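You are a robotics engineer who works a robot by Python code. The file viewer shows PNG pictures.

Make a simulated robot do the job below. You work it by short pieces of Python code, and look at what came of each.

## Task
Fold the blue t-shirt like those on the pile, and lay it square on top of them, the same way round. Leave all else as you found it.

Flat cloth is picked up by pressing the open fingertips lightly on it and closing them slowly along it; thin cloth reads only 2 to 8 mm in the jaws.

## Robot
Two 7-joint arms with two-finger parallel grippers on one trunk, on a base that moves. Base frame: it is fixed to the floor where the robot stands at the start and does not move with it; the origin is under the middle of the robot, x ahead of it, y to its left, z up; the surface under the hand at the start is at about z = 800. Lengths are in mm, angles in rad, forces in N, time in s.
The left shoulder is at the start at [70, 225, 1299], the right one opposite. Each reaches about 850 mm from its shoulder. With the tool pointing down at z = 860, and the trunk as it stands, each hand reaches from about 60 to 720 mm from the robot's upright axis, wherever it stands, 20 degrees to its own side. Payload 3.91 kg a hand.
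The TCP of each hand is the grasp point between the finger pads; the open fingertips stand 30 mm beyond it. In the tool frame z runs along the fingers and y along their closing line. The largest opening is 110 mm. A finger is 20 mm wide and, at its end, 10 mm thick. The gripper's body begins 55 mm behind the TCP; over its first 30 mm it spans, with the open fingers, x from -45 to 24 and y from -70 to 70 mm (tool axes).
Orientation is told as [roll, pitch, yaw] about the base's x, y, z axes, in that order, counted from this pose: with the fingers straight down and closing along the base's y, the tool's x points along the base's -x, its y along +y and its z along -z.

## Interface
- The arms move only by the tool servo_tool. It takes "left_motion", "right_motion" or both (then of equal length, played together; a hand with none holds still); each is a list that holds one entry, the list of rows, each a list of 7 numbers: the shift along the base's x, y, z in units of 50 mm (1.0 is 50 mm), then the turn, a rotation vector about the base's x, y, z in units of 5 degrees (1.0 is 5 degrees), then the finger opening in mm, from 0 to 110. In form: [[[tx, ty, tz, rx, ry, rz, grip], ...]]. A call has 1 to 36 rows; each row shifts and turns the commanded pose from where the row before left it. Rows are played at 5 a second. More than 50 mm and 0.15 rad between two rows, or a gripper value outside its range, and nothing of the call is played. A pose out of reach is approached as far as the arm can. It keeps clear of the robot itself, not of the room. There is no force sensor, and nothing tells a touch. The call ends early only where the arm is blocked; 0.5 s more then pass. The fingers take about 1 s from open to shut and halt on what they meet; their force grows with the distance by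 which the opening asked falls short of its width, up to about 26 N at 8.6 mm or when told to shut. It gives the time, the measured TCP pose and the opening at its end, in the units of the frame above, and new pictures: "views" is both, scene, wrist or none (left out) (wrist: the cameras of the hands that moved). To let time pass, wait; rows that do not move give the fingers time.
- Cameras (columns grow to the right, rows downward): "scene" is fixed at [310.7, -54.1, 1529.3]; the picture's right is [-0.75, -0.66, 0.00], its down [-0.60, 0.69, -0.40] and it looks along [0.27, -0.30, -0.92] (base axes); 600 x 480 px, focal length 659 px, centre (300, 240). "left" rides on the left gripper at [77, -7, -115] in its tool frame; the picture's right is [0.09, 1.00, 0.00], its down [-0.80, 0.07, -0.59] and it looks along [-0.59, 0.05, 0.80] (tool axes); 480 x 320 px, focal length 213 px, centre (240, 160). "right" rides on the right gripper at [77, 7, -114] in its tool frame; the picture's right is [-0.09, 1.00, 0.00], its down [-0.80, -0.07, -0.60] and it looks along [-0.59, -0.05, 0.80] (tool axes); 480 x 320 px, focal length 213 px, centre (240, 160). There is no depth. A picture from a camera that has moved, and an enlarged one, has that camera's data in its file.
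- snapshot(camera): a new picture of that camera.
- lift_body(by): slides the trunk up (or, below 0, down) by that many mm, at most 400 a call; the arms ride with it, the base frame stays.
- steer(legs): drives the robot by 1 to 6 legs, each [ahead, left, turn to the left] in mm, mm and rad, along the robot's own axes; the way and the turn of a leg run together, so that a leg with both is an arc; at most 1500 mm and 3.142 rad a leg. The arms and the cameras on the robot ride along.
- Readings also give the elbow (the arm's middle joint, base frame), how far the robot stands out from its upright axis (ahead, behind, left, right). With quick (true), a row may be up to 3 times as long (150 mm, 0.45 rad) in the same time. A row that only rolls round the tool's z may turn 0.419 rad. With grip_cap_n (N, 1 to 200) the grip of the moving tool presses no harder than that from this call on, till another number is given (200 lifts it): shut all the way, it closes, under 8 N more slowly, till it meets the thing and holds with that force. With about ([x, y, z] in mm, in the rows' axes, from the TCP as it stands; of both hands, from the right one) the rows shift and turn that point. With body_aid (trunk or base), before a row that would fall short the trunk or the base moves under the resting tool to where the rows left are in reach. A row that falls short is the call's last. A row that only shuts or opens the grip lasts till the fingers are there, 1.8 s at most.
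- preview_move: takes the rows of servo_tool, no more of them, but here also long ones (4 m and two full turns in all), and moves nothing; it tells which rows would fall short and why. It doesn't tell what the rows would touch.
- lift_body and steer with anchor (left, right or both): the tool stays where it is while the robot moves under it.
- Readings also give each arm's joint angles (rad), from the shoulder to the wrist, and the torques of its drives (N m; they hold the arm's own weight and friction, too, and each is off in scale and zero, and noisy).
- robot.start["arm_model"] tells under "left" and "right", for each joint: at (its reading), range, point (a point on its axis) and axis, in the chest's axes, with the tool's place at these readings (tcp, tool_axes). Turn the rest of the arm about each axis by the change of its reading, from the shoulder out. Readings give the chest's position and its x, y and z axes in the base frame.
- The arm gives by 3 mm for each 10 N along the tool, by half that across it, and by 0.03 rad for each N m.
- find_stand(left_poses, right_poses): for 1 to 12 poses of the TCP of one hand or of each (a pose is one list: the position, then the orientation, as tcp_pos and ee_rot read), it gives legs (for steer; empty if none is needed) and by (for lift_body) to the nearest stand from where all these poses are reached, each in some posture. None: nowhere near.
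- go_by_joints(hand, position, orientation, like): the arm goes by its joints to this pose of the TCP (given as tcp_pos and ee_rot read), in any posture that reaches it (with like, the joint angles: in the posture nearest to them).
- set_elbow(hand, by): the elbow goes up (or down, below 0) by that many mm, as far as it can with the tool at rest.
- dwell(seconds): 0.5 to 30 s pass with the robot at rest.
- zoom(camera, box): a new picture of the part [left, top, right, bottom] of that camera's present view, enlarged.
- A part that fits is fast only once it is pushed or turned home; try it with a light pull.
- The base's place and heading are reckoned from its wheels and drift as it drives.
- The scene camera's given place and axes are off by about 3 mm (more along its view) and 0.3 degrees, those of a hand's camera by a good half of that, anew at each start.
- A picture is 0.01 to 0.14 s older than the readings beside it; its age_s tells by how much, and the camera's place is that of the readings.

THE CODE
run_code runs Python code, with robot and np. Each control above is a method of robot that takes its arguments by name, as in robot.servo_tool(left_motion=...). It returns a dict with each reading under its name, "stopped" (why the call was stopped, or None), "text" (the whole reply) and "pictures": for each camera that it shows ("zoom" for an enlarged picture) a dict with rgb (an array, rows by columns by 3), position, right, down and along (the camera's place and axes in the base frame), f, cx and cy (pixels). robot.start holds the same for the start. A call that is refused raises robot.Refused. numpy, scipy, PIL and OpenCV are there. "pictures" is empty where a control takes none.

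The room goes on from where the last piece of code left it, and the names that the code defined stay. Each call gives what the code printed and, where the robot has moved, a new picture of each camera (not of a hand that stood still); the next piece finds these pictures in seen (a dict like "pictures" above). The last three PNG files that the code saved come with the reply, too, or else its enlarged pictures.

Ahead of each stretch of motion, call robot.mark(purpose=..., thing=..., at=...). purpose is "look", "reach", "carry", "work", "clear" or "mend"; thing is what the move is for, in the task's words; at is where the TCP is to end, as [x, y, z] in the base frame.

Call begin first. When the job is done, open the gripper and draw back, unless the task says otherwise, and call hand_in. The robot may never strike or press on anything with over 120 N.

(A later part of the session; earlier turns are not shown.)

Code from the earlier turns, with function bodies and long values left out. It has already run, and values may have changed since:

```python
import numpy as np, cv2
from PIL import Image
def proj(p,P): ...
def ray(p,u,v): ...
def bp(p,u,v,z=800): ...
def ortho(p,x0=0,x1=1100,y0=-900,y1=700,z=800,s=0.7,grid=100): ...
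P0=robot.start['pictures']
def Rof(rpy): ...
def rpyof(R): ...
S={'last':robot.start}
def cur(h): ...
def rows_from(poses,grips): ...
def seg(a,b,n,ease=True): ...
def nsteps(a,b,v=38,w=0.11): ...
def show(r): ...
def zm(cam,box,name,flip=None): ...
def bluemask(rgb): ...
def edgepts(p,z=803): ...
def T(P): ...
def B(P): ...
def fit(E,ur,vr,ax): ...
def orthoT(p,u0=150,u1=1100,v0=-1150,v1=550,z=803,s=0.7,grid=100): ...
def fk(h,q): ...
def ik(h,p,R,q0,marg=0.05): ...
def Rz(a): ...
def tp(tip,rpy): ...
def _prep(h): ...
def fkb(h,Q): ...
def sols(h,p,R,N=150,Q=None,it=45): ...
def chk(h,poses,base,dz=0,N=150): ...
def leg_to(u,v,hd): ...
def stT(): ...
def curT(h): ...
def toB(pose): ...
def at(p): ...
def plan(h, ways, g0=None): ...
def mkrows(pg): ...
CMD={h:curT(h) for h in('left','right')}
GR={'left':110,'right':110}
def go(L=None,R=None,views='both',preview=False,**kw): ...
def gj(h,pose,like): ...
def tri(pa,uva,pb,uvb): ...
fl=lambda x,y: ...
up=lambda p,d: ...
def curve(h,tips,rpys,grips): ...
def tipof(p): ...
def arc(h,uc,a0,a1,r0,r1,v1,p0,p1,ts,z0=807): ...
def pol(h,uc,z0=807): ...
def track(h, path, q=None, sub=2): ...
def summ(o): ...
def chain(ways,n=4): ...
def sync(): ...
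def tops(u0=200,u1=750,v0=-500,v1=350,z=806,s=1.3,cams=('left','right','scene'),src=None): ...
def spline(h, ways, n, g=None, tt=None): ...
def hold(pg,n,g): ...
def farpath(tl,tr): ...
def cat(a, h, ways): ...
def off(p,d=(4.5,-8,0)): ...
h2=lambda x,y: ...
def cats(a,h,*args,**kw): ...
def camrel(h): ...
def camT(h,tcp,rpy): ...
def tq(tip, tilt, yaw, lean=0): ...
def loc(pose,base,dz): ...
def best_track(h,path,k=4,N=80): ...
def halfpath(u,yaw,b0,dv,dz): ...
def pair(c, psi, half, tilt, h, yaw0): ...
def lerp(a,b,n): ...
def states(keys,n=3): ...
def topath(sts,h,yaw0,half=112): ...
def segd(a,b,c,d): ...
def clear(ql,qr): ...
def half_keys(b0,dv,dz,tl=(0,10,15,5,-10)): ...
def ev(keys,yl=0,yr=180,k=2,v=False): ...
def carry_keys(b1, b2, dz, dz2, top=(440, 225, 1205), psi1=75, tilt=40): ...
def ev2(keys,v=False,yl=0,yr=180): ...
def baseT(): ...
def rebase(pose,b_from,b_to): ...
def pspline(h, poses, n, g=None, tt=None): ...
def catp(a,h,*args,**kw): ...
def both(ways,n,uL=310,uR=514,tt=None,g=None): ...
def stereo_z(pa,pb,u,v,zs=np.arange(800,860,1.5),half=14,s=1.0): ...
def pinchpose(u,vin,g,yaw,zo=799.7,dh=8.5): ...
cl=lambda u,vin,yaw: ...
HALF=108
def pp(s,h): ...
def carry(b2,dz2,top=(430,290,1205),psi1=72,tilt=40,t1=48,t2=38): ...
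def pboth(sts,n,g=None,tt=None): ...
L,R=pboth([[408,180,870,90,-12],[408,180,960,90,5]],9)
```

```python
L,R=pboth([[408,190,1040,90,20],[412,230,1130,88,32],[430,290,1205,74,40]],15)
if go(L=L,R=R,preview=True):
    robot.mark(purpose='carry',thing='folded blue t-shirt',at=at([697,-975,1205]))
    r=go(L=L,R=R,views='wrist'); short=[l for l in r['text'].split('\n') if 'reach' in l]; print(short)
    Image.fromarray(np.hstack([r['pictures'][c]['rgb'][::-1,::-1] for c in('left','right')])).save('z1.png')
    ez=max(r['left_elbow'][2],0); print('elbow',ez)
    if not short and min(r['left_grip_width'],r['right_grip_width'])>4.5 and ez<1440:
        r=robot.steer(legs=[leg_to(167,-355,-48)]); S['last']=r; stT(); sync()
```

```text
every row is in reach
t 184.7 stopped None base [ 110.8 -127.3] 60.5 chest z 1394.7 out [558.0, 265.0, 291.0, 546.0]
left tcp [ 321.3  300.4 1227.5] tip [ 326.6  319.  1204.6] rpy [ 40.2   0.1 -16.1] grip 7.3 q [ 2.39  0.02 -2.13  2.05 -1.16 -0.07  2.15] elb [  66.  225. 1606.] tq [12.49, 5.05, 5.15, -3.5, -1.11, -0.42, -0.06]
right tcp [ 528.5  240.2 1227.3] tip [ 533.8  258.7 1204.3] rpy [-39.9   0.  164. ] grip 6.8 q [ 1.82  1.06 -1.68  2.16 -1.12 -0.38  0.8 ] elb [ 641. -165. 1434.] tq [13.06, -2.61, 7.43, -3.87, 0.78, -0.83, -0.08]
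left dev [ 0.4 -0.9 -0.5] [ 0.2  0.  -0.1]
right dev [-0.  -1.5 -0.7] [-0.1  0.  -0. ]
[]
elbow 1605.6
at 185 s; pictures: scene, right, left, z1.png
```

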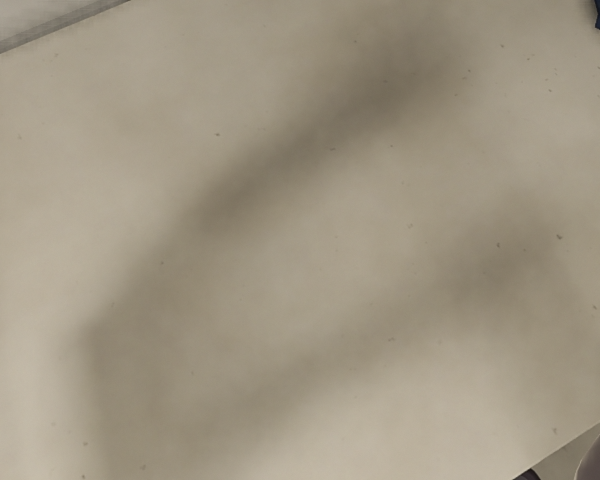

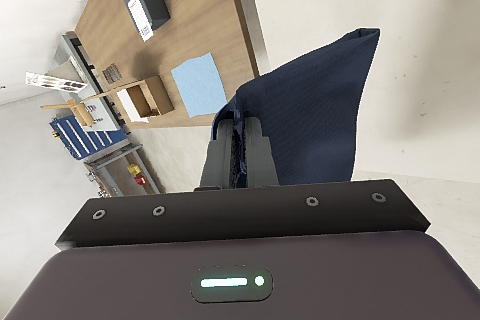

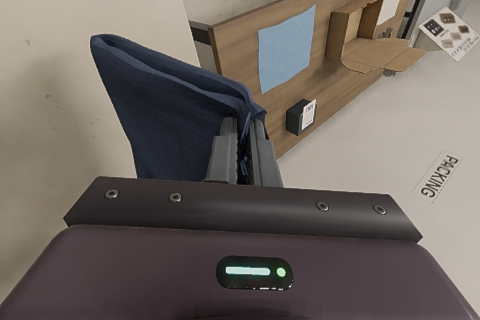

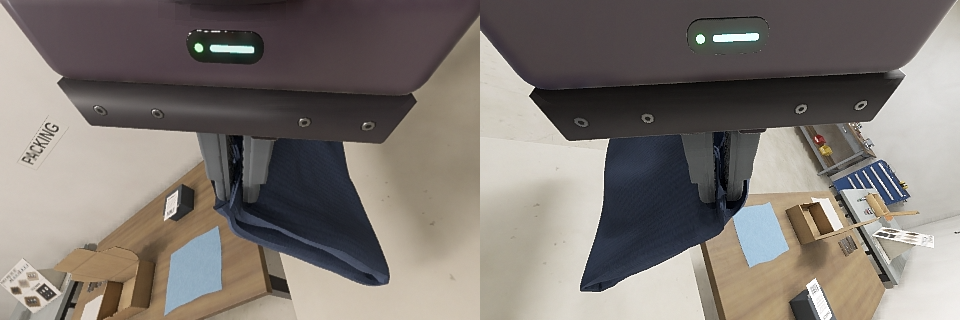

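```python
def legs_between(b,targets):
    out=[]
    for t in targets:
        d=np.array(t[:2])-b[:2]; dth=np.radians(t[2]-b[2]); a=np.radians(b[2])+dth/2; k=np.sinc(dth/2/np.pi)
        out.append([float((np.cos(a)*d[0]+np.sin(a)*d[1])/k),float((-np.sin(a)*d[0]+np.cos(a)*d[1])/k),float(dth)]); b=t
    return out
def simlegs(b,legs):
    p=np.array(b[:2],float); th=np.radians(b[2]); out=[]
    for l in legs:
        for i in range(30):
            th+=l[2]/60; p=p+Rz(th)[:2,:2]@np.array(l[:2])/30; th+=l[2]/60; out.append((*p,np.degrees(th)))
    return out
camp=T(P0['scene']['position']); pts=[]
for h in('left','right'):
    P=fk(h,S['last'][h+'_joint angles'])[2]+[6,-4,1395]
    for a,b in((P[1],P[3]),(P[3],P[5])): pts+=[a+(b-a)*t for t in np.linspace(0,1,8)]
pts=np.array(pts); bn=baseT(); best=None
for tg in([(167,-355,-48)],[(100,-400,35),(167,-355,-48)],[(90,-390,25),(167,-355,-48)],[(110,-380,45),(167,-355,-48)],[(100,-420,10),(167,-355,-48)]):
    lg=legs_between(bn,tg); sm=simlegs(bn,lg)
    d=min(np.linalg.norm(pts@Rz(np.radians(s[2])).T+[s[0],s[1],0]-camp,axis=1).min() for s in sm)
    col=max((np.array([[-45,90],[-45,-90],[-200,90],[-200,-90]])@Rz(np.radians(s[2]))[:2,:2].T)[:,0].max()+s[0] for s in sm)
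    print(tg,round(d),round(col))
    if best is None and d>130 and col<212: best=lg
if best:
    robot.mark(purpose='carry',thing='folded blue t-shirt',at=at([600,-850,1227]))
    r=robot.steer(legs=best); S['last']=r; stT(); sync()
    Q=tops(u0=350,u1=850,v0=-1150,v1=-550,z=850,s=1.6,cams=('left','right'))
```

```text
[(167, -355, -48)] 21 204
[(100, -400, 35), (167, -355, -48)] 69 204
[(90, -390, 25), (167, -355, -48)] 47 204
[(110, -380, 45), (167, -355, -48)] 84 204
[(100, -420, 10), (167, -355, -48)] 24 204
at 185 s; pictures: none, as the robot has not moved
```

```python
best=None
for tg in([(115,-400,60),(167,-360,-48)],[(105,-430,60),(167,-360,-48)],[(100,-460,58),(167,-360,-48)],[(95,-490,55),(167,-360,-48)],[(95,-520,55),(167,-360,-48)]):
    lg=legs_between(bn,tg); sm=simlegs(bn,lg)
    d=min(np.linalg.norm(pts@Rz(np.radians(s[2])).T+[s[0],s[1],0]-camp,axis=1).min() for s in sm)
    col=max((np.array([[-45,90],[-45,-90],[-200,90],[-200,-90]])@Rz(np.radians(s[2]))[:2,:2].T)[:,0].max()+s[0] for s in sm)
    print(tg,round(d),round(col))
    if best is None and d>118 and col<212: best=lg
if best:
    robot.mark(purpose='carry',thing='folded blue t-shirt',at=at([600,-850,1227]))
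    r=robot.steer(legs=best); S['last']=r; stT(); sync()
    Q=tops(u0=350,u1=850,v0=-1150,v1=-550,z=850,s=1.6,cams=('left','right'))
```

```text
[(115, -400, 60), (167, -360, -48)] 123 204
[(105, -430, 60), (167, -360, -48)] 126 204
[(100, -460, 58), (167, -360, -48)] 123 204
[(95, -490, 55), (167, -360, -48)] 118 204
[(95, -520, 55), (167, -360, -48)] 119 204
t 191.6 stopped None base [ 162.2 -358.8] -48.0 chest z 1394.9 out [558.0, 265.0, 291.0, 546.0]
left tcp [ 503.4 -697.7 1228. ] tip [ 519.4 -708.6 1205.1] rpy [  40.2    0.1 -124.5] grip 7.2 q [ 2.39  0.02 -2.13  2.05 -1.16 -0.07  2.15] elb [ 510. -429. 1609.] tq [12.21, 4.39, 4.88, -3.93, -0.94, -0.39, -0.15]
right tcp [ 380.7 -875.  1228.1] tip [ 396.5 -886.  1205.1] rpy [-40.    0.1  55.3] grip 6.9 q [ 1.82  1.06 -1.68  2.16 -1.12 -0.38  0.8 ] elb [ -39. -850. 1433.] tq [12.89, -1.87, 7.27, -4.02, 0.92, -0.72, -0.16]
at 192 s; pictures: scene, right, left, t_left.png, t_right.png
```

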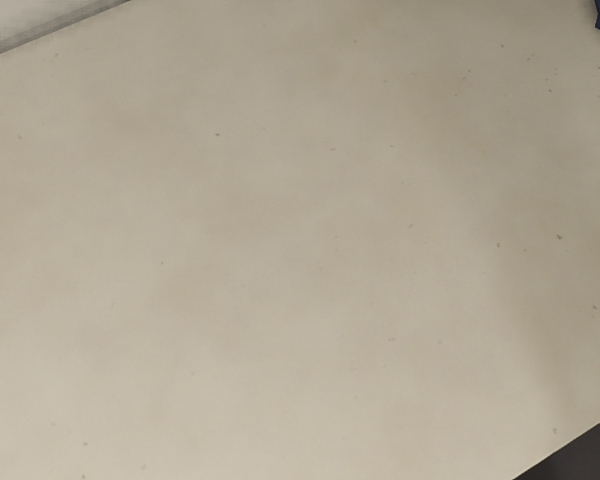

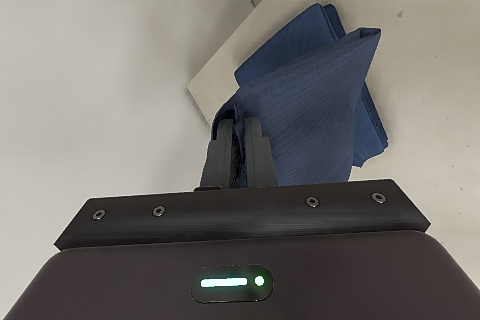

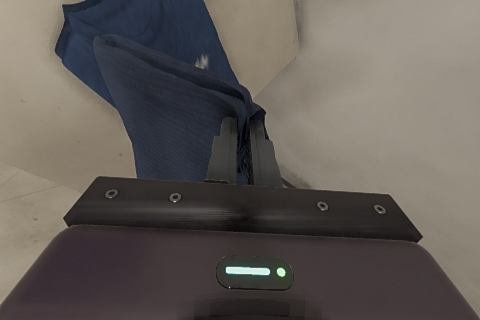

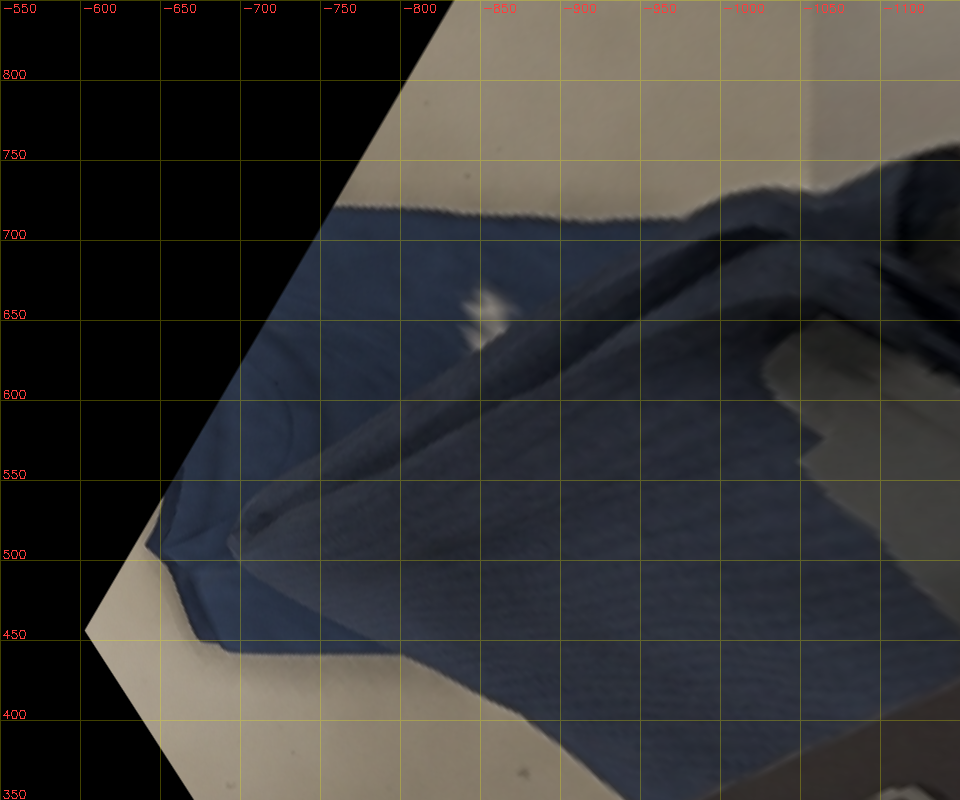

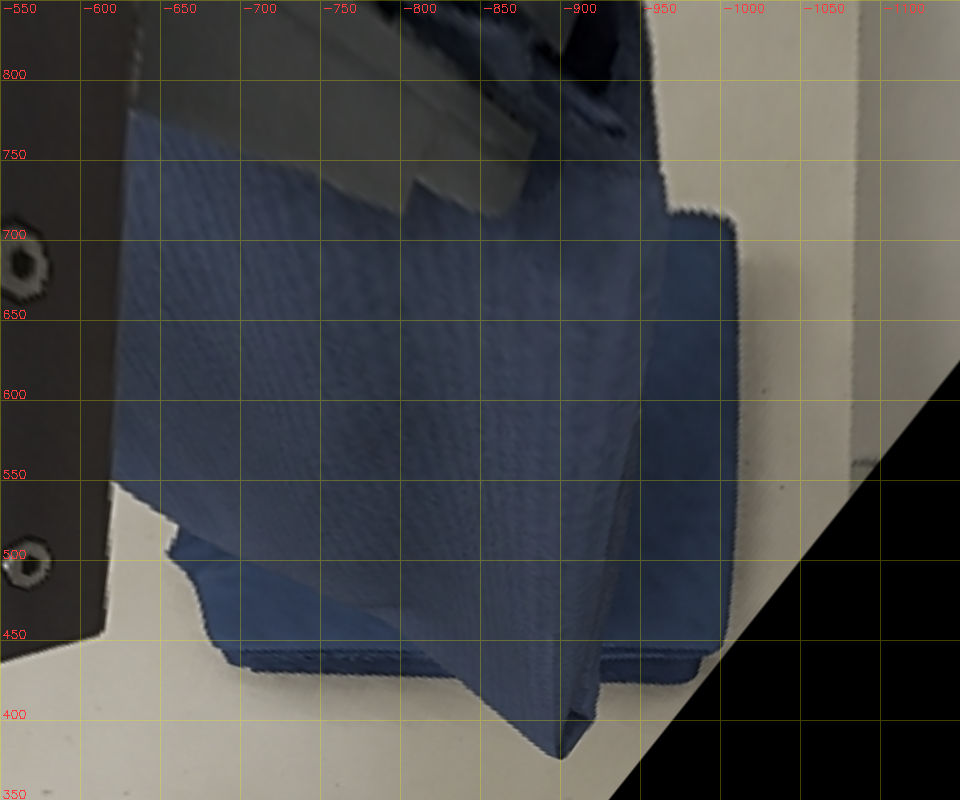

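```python
print(HALF, CMD, GR)
print(stT())
```

```text
108 {'left': (array([ 503.42259757, -697.6690392 , 1228.        ]), array([[ 0.56593843,  0.62877723,  0.5332475 ],
       [ 0.82444508, -0.43318917, -0.36419424],
       [ 0.002     ,  0.64574479, -0.7635507 ]])), 'right': (array([ 380.66729445, -874.98445183, 1228.1       ]), array([[-0.56889671, -0.63027409,  0.52830966],
       [-0.82240655,  0.43442499, -0.36731784],
       [ 0.002     , -0.64345124, -0.76548449]]))} {'left': np.float64(0.0), 'right': np.float64(0.0)}
t 191.6 stopped None base [ 162.2 -358.8] -48.0 chest z 1394.9 out [558.0, 265.0, 291.0, 546.0]
left tcp [ 503.4 -697.7 1228. ] tip [ 519.4 -708.6 1205.1] rpy [  40.2    0.1 -124.5] grip 7.2 q [ 2.39  0.02 -2.13  2.05 -1.16 -0.07  2.15] elb [ 510. -429. 1609.] tq [12.21, 4.39, 4.88, -3.93, -0.94, -0.39, -0.15]
right tcp [ 380.7 -875.  1228.1] tip [ 396.5 -886.  1205.1] rpy [-40.    0.1  55.3] grip 6.9 q [ 1.82  1.06 -1.68  2.16 -1.12 -0.38  0.8 ] elb [ -39. -850. 1433.] tq [12.89, -1.87, 7.27, -4.02, 0.92, -0.72, -0.16]
None
at 192 s; pictures: none, as the robot has not moved
```

```python
ps={}
for c in ('left','right','scene'):
    p=robot.snapshot(camera=c)['pictures'][c]; ps[c]=p
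    im=Image.fromarray(p['rgb'])
    if c!='scene': im=im.rotate(180).resize((960,640),Image.LANCZOS)
    im.save(f'a_{c}.png')
```

```text
at 192 s; pictures: a_left.png, a_right.png, a_scene.png
```

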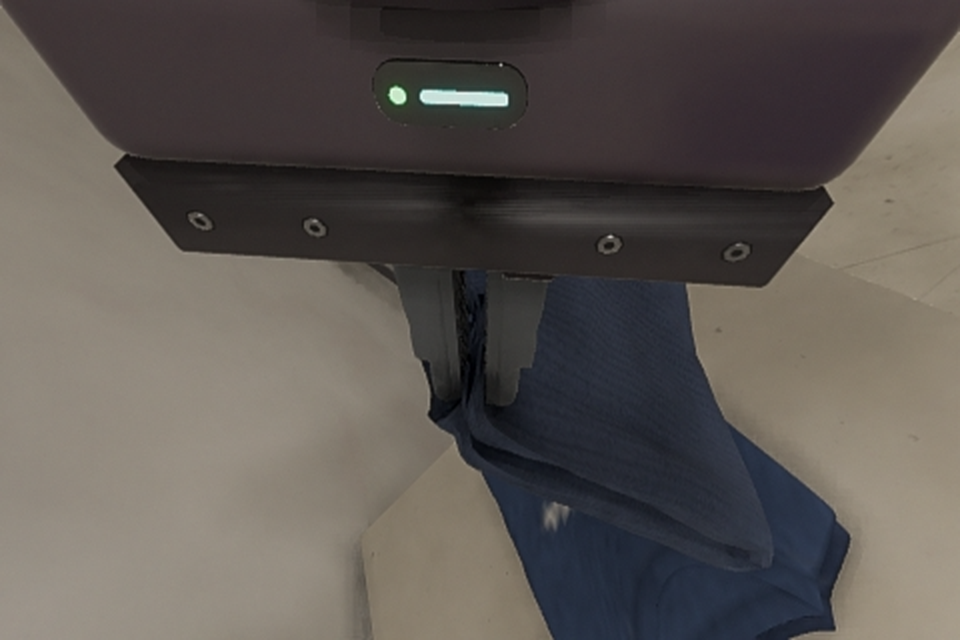

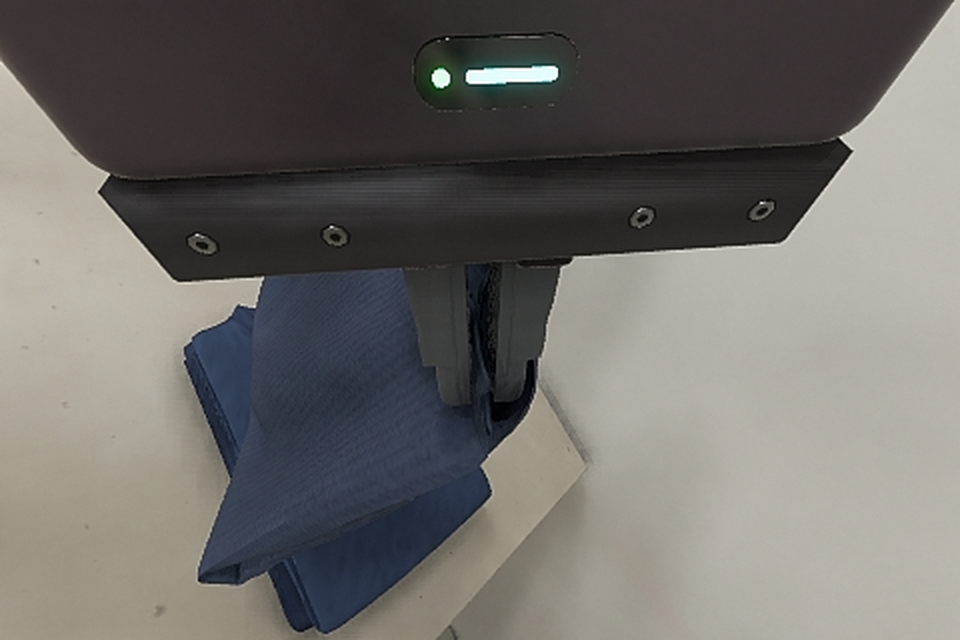

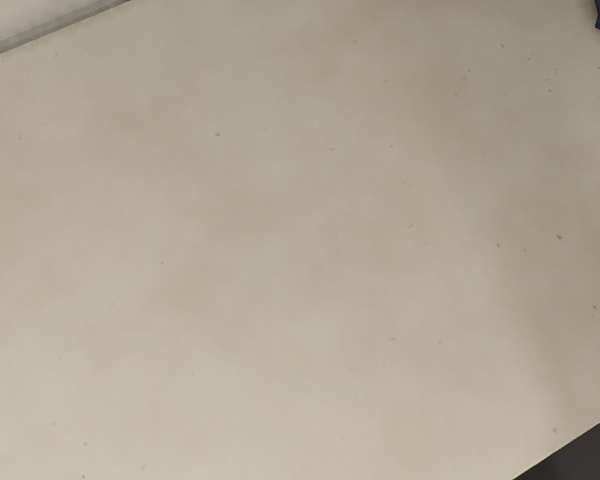

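```python
c0=(tipof(CMD['left'])+tipof(CMD['right']))/2; print(c0)
sts=[[525,-890,1200,-62,43],[581,-990,1185,-90,46]]
L,R=pboth(sts,16)
go(L=L,R=R,preview=True)
sts2=sts+[[581,-985,1140,-90,46],[581,-850,1020,-90,42],[581,-735,880,-90,35]]
L2,R2=pboth(sts2,34)
go(L=L2,R=R2,preview=True)
```

```text
[ 457.96830335 -797.2994267  1205.11447219]
every row is in reach
every row is in reach
at 192 s; pictures: scene
```

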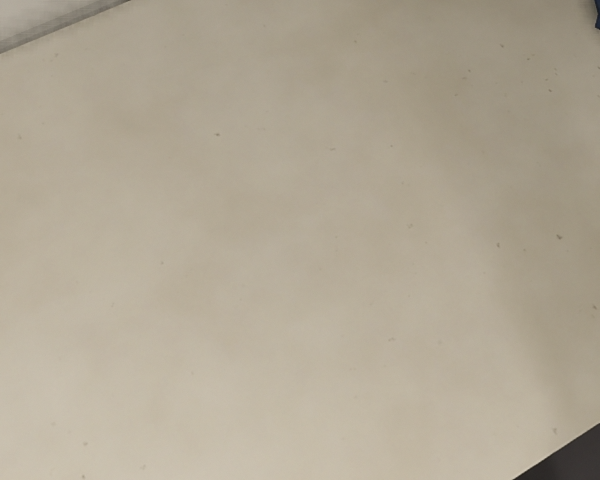

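```python
robot.mark(purpose='carry',thing='folded blue t-shirt',at=at(pp(sts[-1],'right')[0]))
L,R=pboth(sts,16)
r=go(L=L,R=R,views='none'); print('reach' in r['text'], r['stopped'])
def snaps(prefix='a',cams=('left','right')):
    out={}
    for c in cams:
        p=robot.snapshot(camera=c)['pictures'][c]; out[c]=p
        im=Image.fromarray(p['rgb'])
        if c!='scene': im=im.rotate(180).resize((960,640),Image.LANCZOS)
        im.save(f'{prefix}_{c}.png')
    return out
P1=snaps()
```

```text
t 196.3 stopped None base [ 162.2 -358.8] -48.0 chest z 1393.6 out [831.0, 265.0, 290.0, 340.0]
left tcp [ 689.  -968.6 1204.8] tip [ 689.1 -990.1 1183.9] rpy [  45.8    0.1 -180. ] grip 7.2 q [ 1.71 -0.03 -2.24  0.55 -0.35  0.5   0.43] elb [ 557. -500. 1423.] tq [22.61, 0.89, 4.64, -6.05, 1.37, -0.23, -0.1]
right tcp [ 475.7 -967.9 1205.2] tip [ 475.7 -989.6 1184.5] rpy [-46.4   0.4   0.4] grip 7.0 q [ 1.94  0.18 -2.14  1.32 -1.39 -0.3   1.84] elb [ 205. -800. 1489.] tq [20.11, 0.54, 4.64, -6.02, -0.63, -0.91, -0.12]
left dev [ 0.  -0.2 -1. ] [ 0.2 -0.1  0. ]
right dev [ 2.7  0.5 -0.6] [-0.4  0.4  0.4]
False None
at 197 s; pictures: scene, right, left, a_left.png, a_right.png
```

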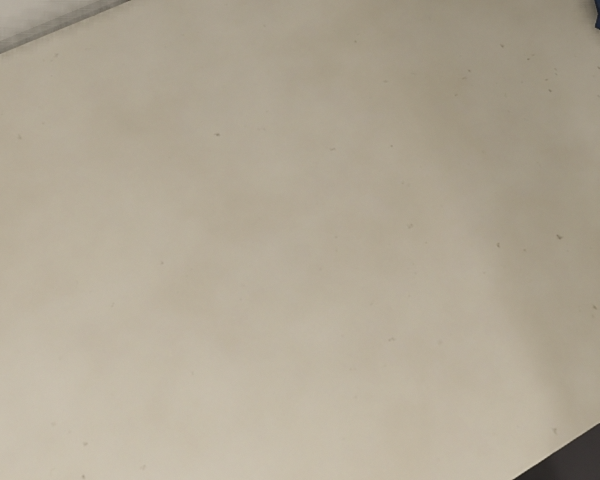

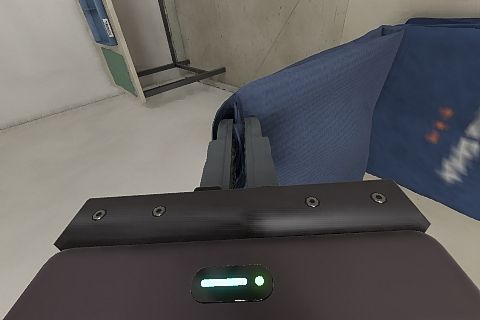

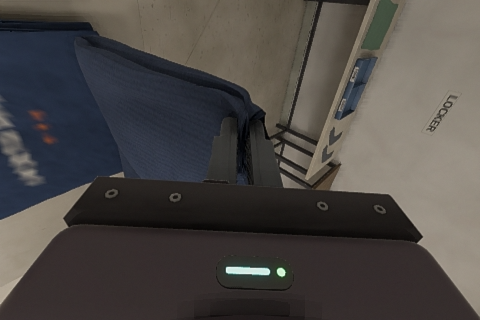

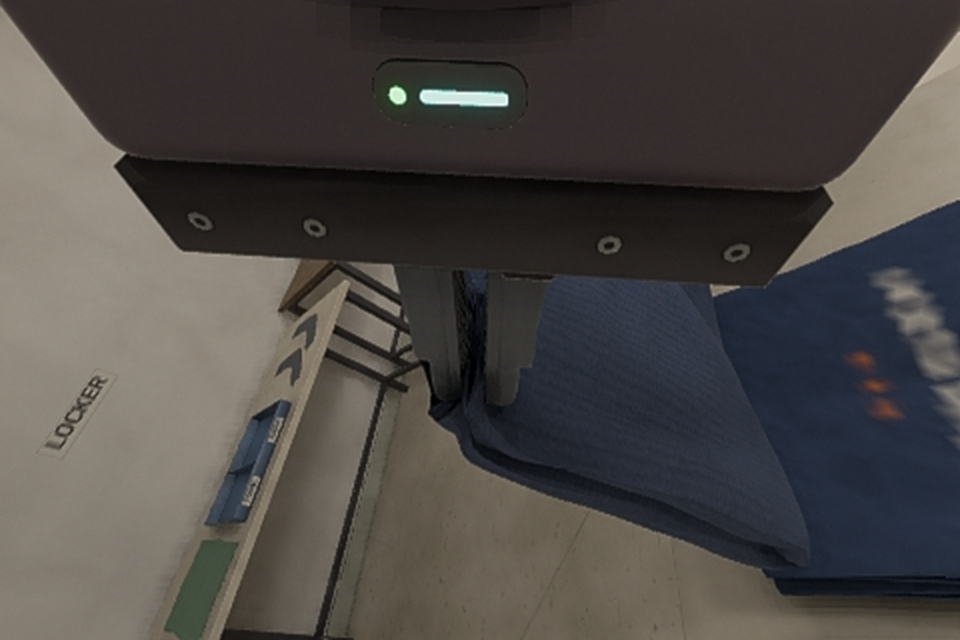

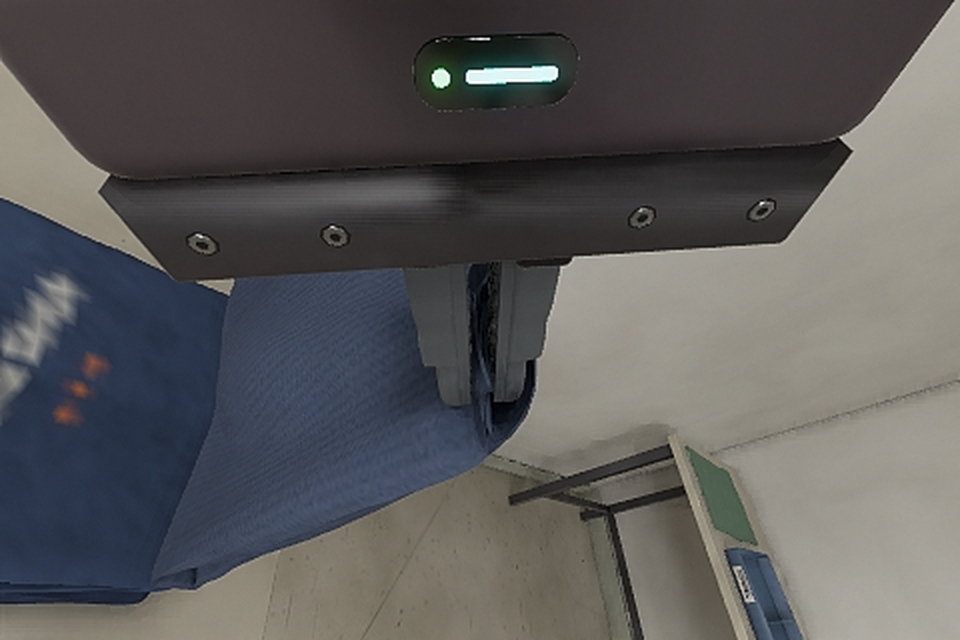

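```python
for c in ('left','right'): print(c,T(P1[c]['position']).round(1))
for z in (870,885,900):
    print(z,'L corner',T(bp(P1['left'],*fl(806,563),z)).round(),'L edge',T(bp(P1['left'],*fl(716,325),z)).round(),'R corner',T(bp(P1['right'],*fl(152,588),z)).round(),'R edge',T(bp(P1['right'],*fl(222,330),z)).round())
for c in ('left','right'):
    Image.fromarray(orthoT(P1[c],380,800,-1120,-700,851,2.0,50)).save(f't_{c}.png')
```

```text
left [ 765.6 -882.5 1279.5]
right [ 397.  -881.6 1278.2]
870 L corner [ 703. -973.  870.] L edge [ 485. -985.  870.] R corner [ 442. -978.  870.] R edge [ 659. -967.  870.]
885 L corner [ 705. -970.  885.] L edge [ 495. -982.  885.] R corner [ 440. -975.  885.] R edge [ 650. -964.  885.]
900 L corner [ 708. -966.  900.] L edge [ 505. -978.  900.] R corner [ 439. -971.  900.] R edge [ 640. -961.  900.]
at 197 s; pictures: t_left.png, t_right.png
```

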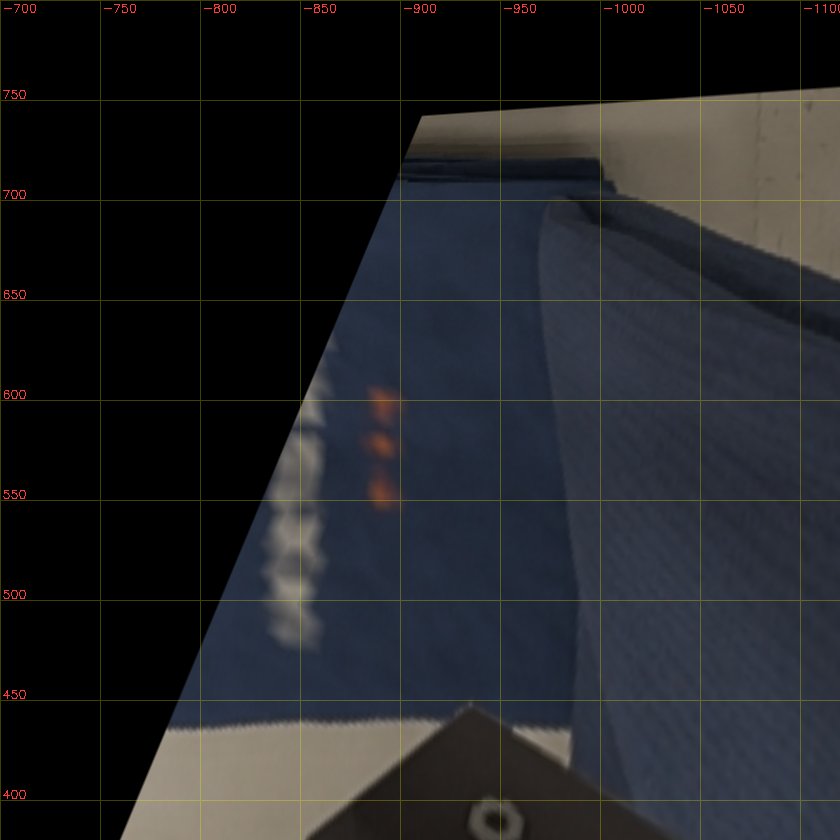

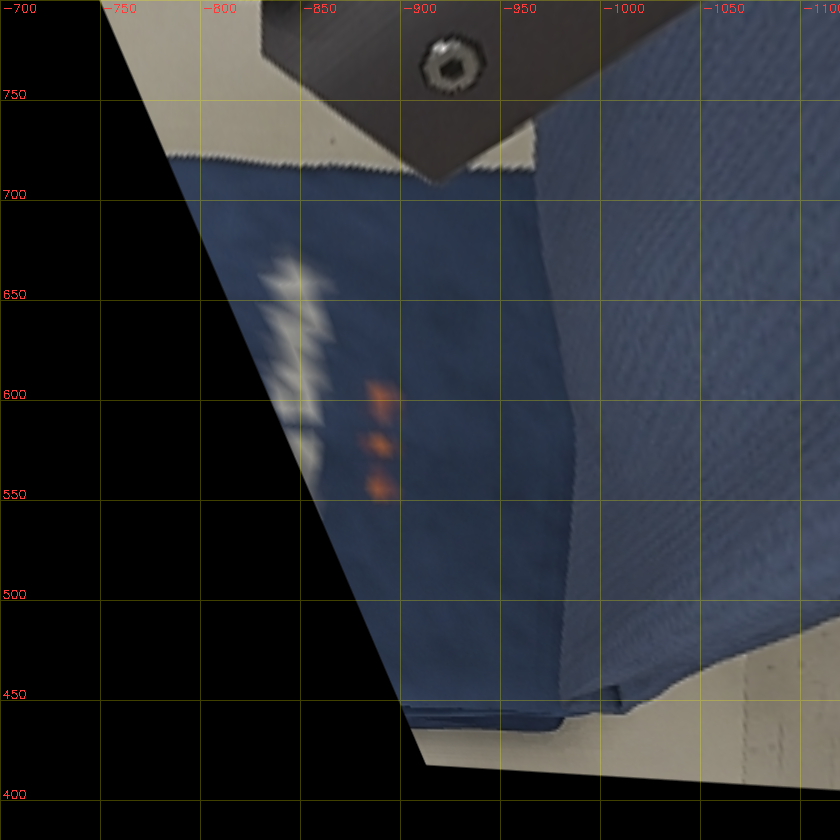

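```python
sts=[[584,-1008,1150,-90,46],[584,-980,1112,-90,46],[582,-903,1050,-90,44],[580,-835,992,-90,42]]
L,R=pboth(sts,16)
if go(L=L,R=R,preview=True):
    robot.mark(purpose='carry',thing='folded blue t-shirt onto the pile',at=at(pp(sts[-1],'right')[0]))
    r=go(L=L,R=R,views='none'); print('reach' in r['text'], r['stopped'])
    P2=snaps()
```

```text
left hand would fall short: row 2, 3 (row 2: joint 3 at its end (1 is at the shoulder); short by 4.0 mm and 0.0 rad; another posture of the arm reaches the last pose; with body_aid the robot looks for a place from which the rows are in reach)
at 197 s; pictures: scene
```

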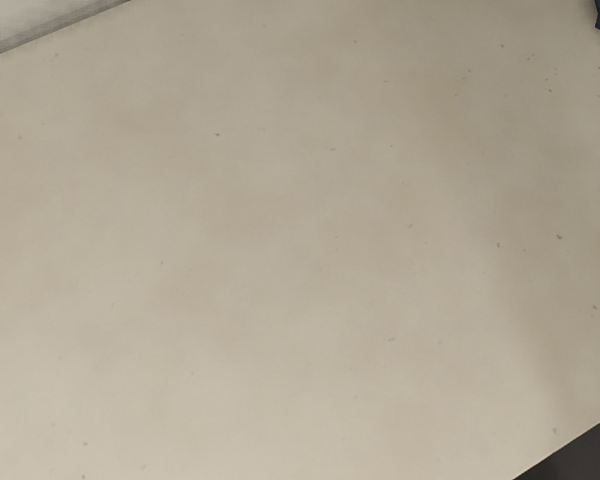

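```python
for tl in (50,53,56):
    sts=[[584,-1007,1150,-90,tl],[584,-980,1112,-90,tl-1],[582,-903,1050,-90,46],[580,-835,992,-90,42]]
    L,R=pboth(sts,16)
    ok=go(L=L,R=R,preview=True)
    if ok: break
if ok:
    print(tl)
    robot.mark(purpose='carry',thing='folded blue t-shirt onto the pile',at=at(pp(sts[-1],'right')[0]))
    r=go(L=L,R=R,views='none'); print('reach' in r['text'], r['stopped'])
    P2=snaps()
```

```text
every row is in reach
50
t 201.3 stopped None base [ 162.2 -358.8] -48.0 chest z 1395.8 out [717.0, 265.0, 421.0, 286.0]
left tcp [ 689.  -815.9 1015. ] tip [ 688.9 -835.9  992.6] rpy [ 41.8  -0.2 179.8] grip 7.2 q [ 1.51  0.44 -2.15  1.17 -0.25  0.09  0.16] elb [ 646. -394. 1365.] tq [19.43, 0.66, 8.05, -1.35, 1.32, -0.15, -0.08]
right tcp [ 472.1 -815.7 1013.2] tip [ 472.2 -835.7  990.8] rpy [-41.8   0.2   0.3] grip 6.9 q [ 1.56 -0.07 -2.17  1.32 -1.42 -0.48  2.24] elb [ 270. -761. 1380.] tq [17.48, -0.61, 4.45, -3.55, -1.0, -0.59, -0.12]
left dev [ 1.  -1.   0.7] [ 0.2  0.2 -0.2]
right dev [ 0.1 -0.8 -1.1] [0.2 0.2 0.3]
False None
at 202 s; pictures: scene, right, left, a_left.png, a_right.png
```

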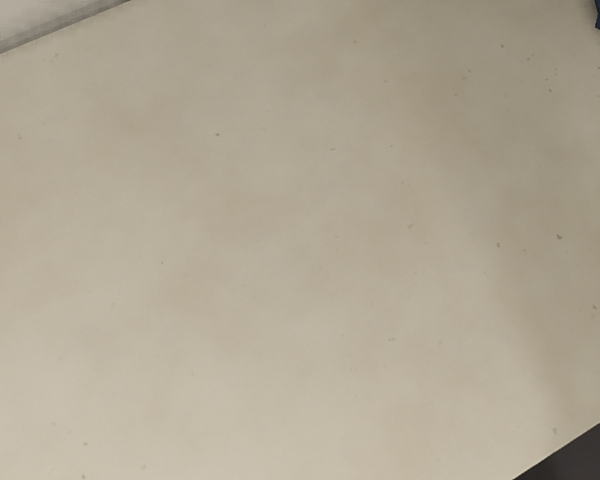

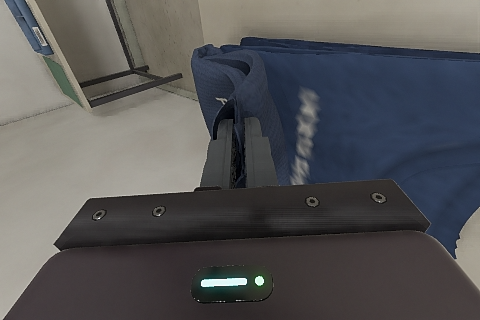

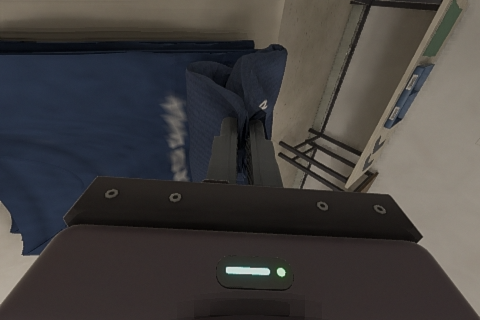

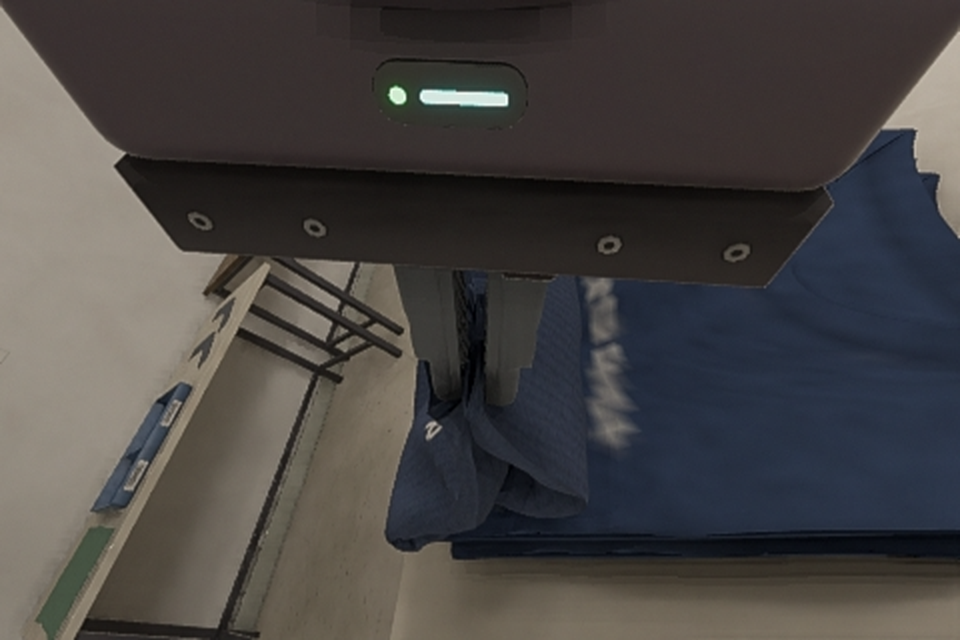

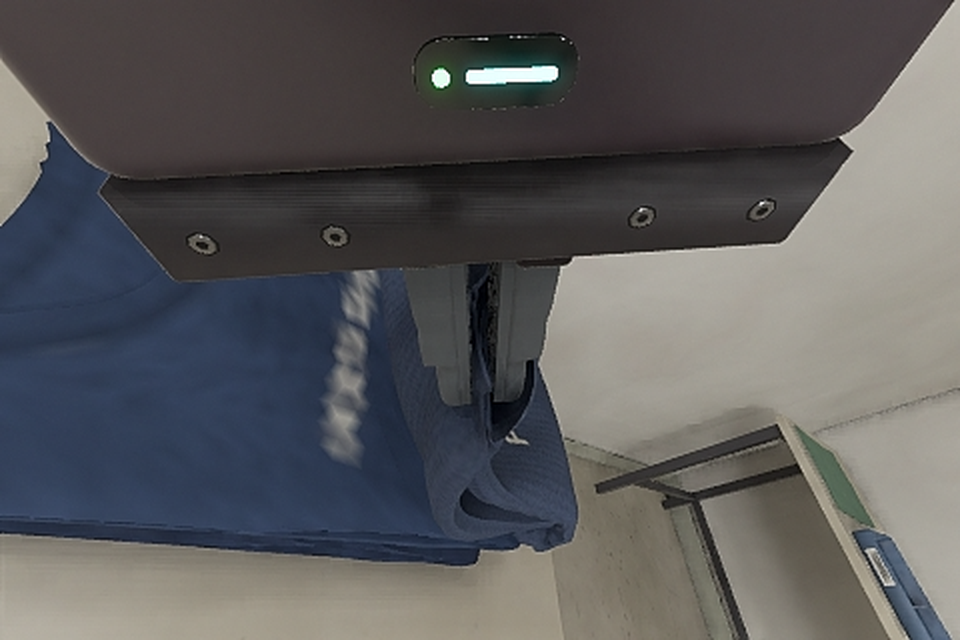

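```python
for c in ('left','right'): print(c,T(P2[c]['position']).round(1))
pl=zm('left',[160,20,310,120],'z_l.png'); pr=zm('right',[170,20,320,120],'z_r.png')
ims=[orthoT(P2[c],380,800,-1120,-650,865,1.6,50) for c in ('left','right')]
Image.fromarray(np.concatenate(ims,1)).save('t_b.png')
```

```text
left [ 764.9 -735.9 1095. ]
right [ 394.2 -735.7 1094.3]
at 202 s; pictures: z_l.png, z_r.png, t_b.png
```

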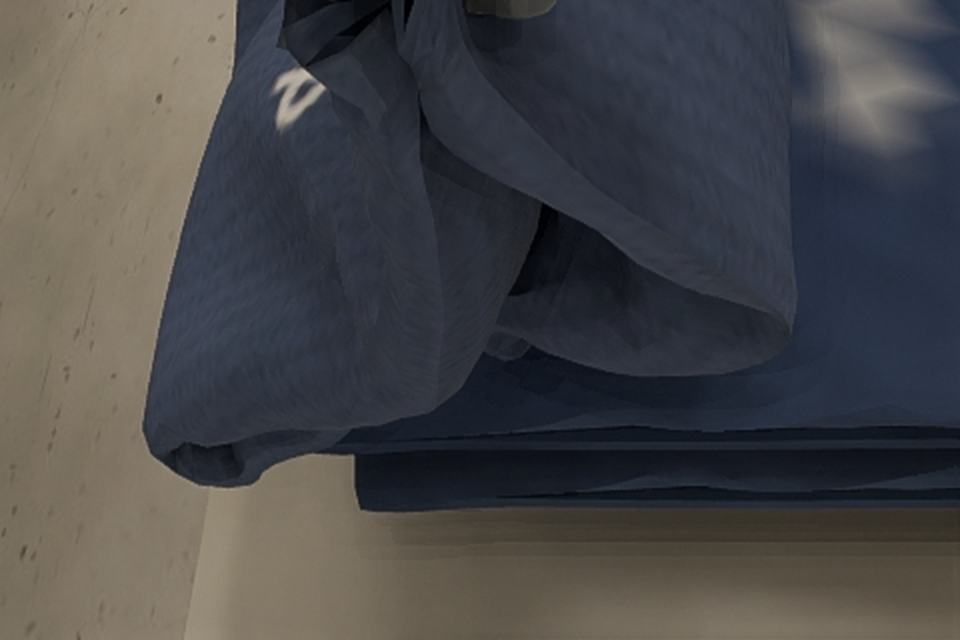

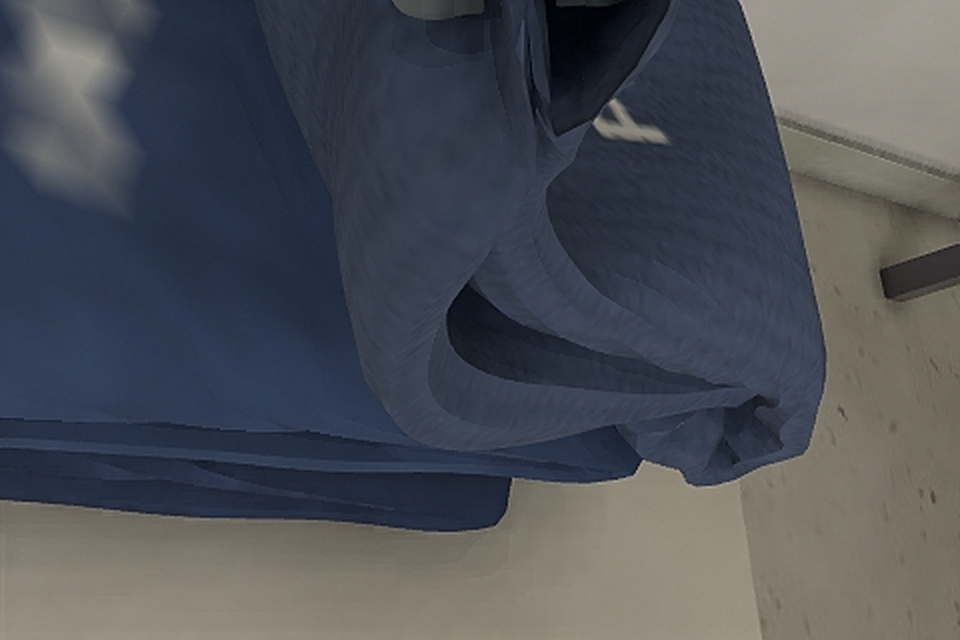

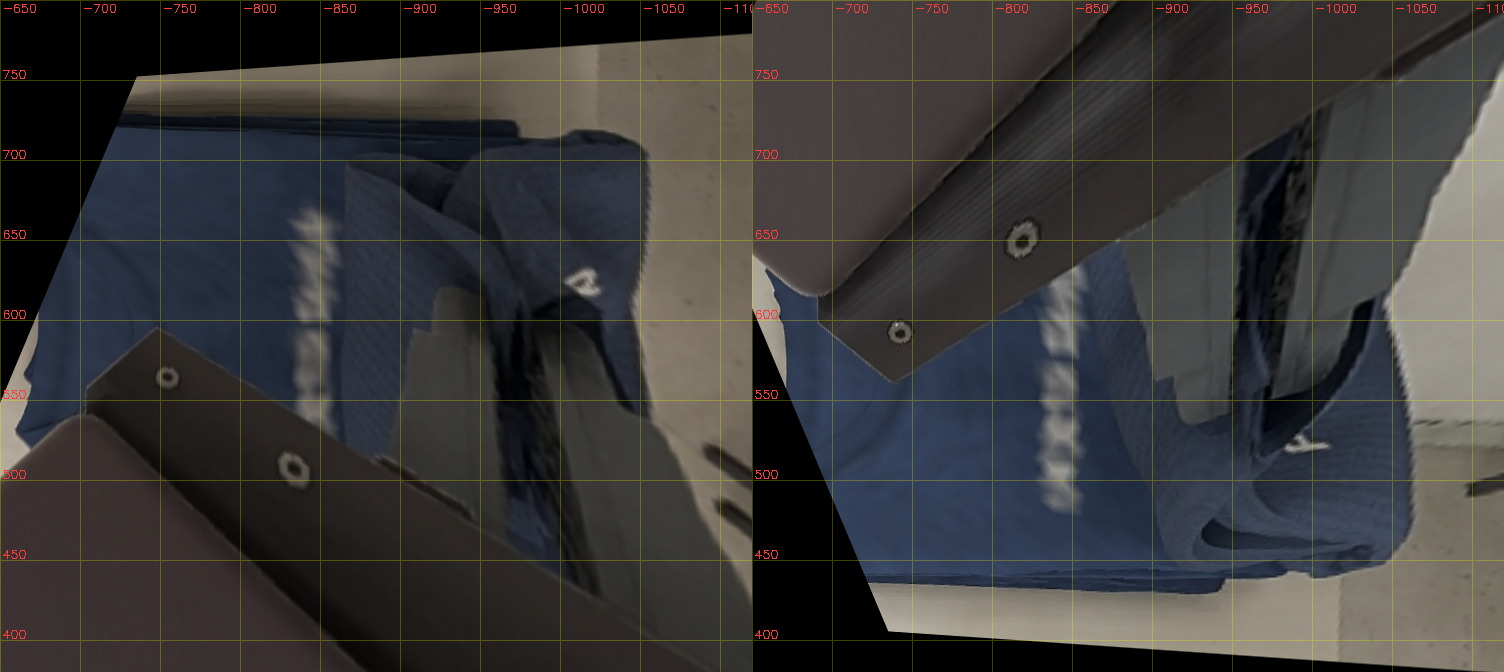

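```python
sts=[[580,-785,945,-90,40],[579,-745,903,-90,36]]
L,R=pboth(sts,9)
if go(L=L,R=R,preview=True):
    robot.mark(purpose='carry',thing='folded blue t-shirt onto the pile',at=at(pp(sts[-1],'right')[0]))
    r=go(L=L,R=R,views='none'); print('reach' in r['text'], r['stopped'])
    P3=snaps()
    ims=[orthoT(P3[c],380,800,-1120,-600,865,1.6,50) for c in ('left','right')]
    Image.fromarray(np.concatenate(ims,1)).save('t_b.png')
```

```text
every row is in reach
t 204.0 stopped None base [ 162.2 -358.9] -48.0 chest z 1395.3 out [649.0, 265.0, 455.0, 289.0]
left tcp [ 686.7 -729.4  928.8] tip [ 686.7 -747.   904.5] rpy [  36.    -0.2 -179.7] grip 7.2 q [ 1.37  0.57 -2.17  1.25 -0.22  0.02  0.04] elb [ 659. -353. 1333.] tq [17.6, 0.84, 7.62, -0.13, 1.07, 0.01, -0.15]
right tcp [ 472.6 -726.7  925.8] tip [ 472.7 -744.4  901.5] rpy [-36.    0.1   0.3] grip 6.9 q [ 1.34 -0.24 -2.22  1.16 -1.35 -0.48  2.31] elb [ 292. -711. 1320.] tq [15.5, -2.7, 4.12, -2.4, -0.75, -0.43, -0.16]
left dev [-0.3 -2.   1.5] [-0.   0.2  0.3]
right dev [ 1.6  0.6 -1.5] [0.  0.1 0.3]
False None
at 204 s; pictures: scene, right, left, a_left.png, a_right.png, t_b.png
```

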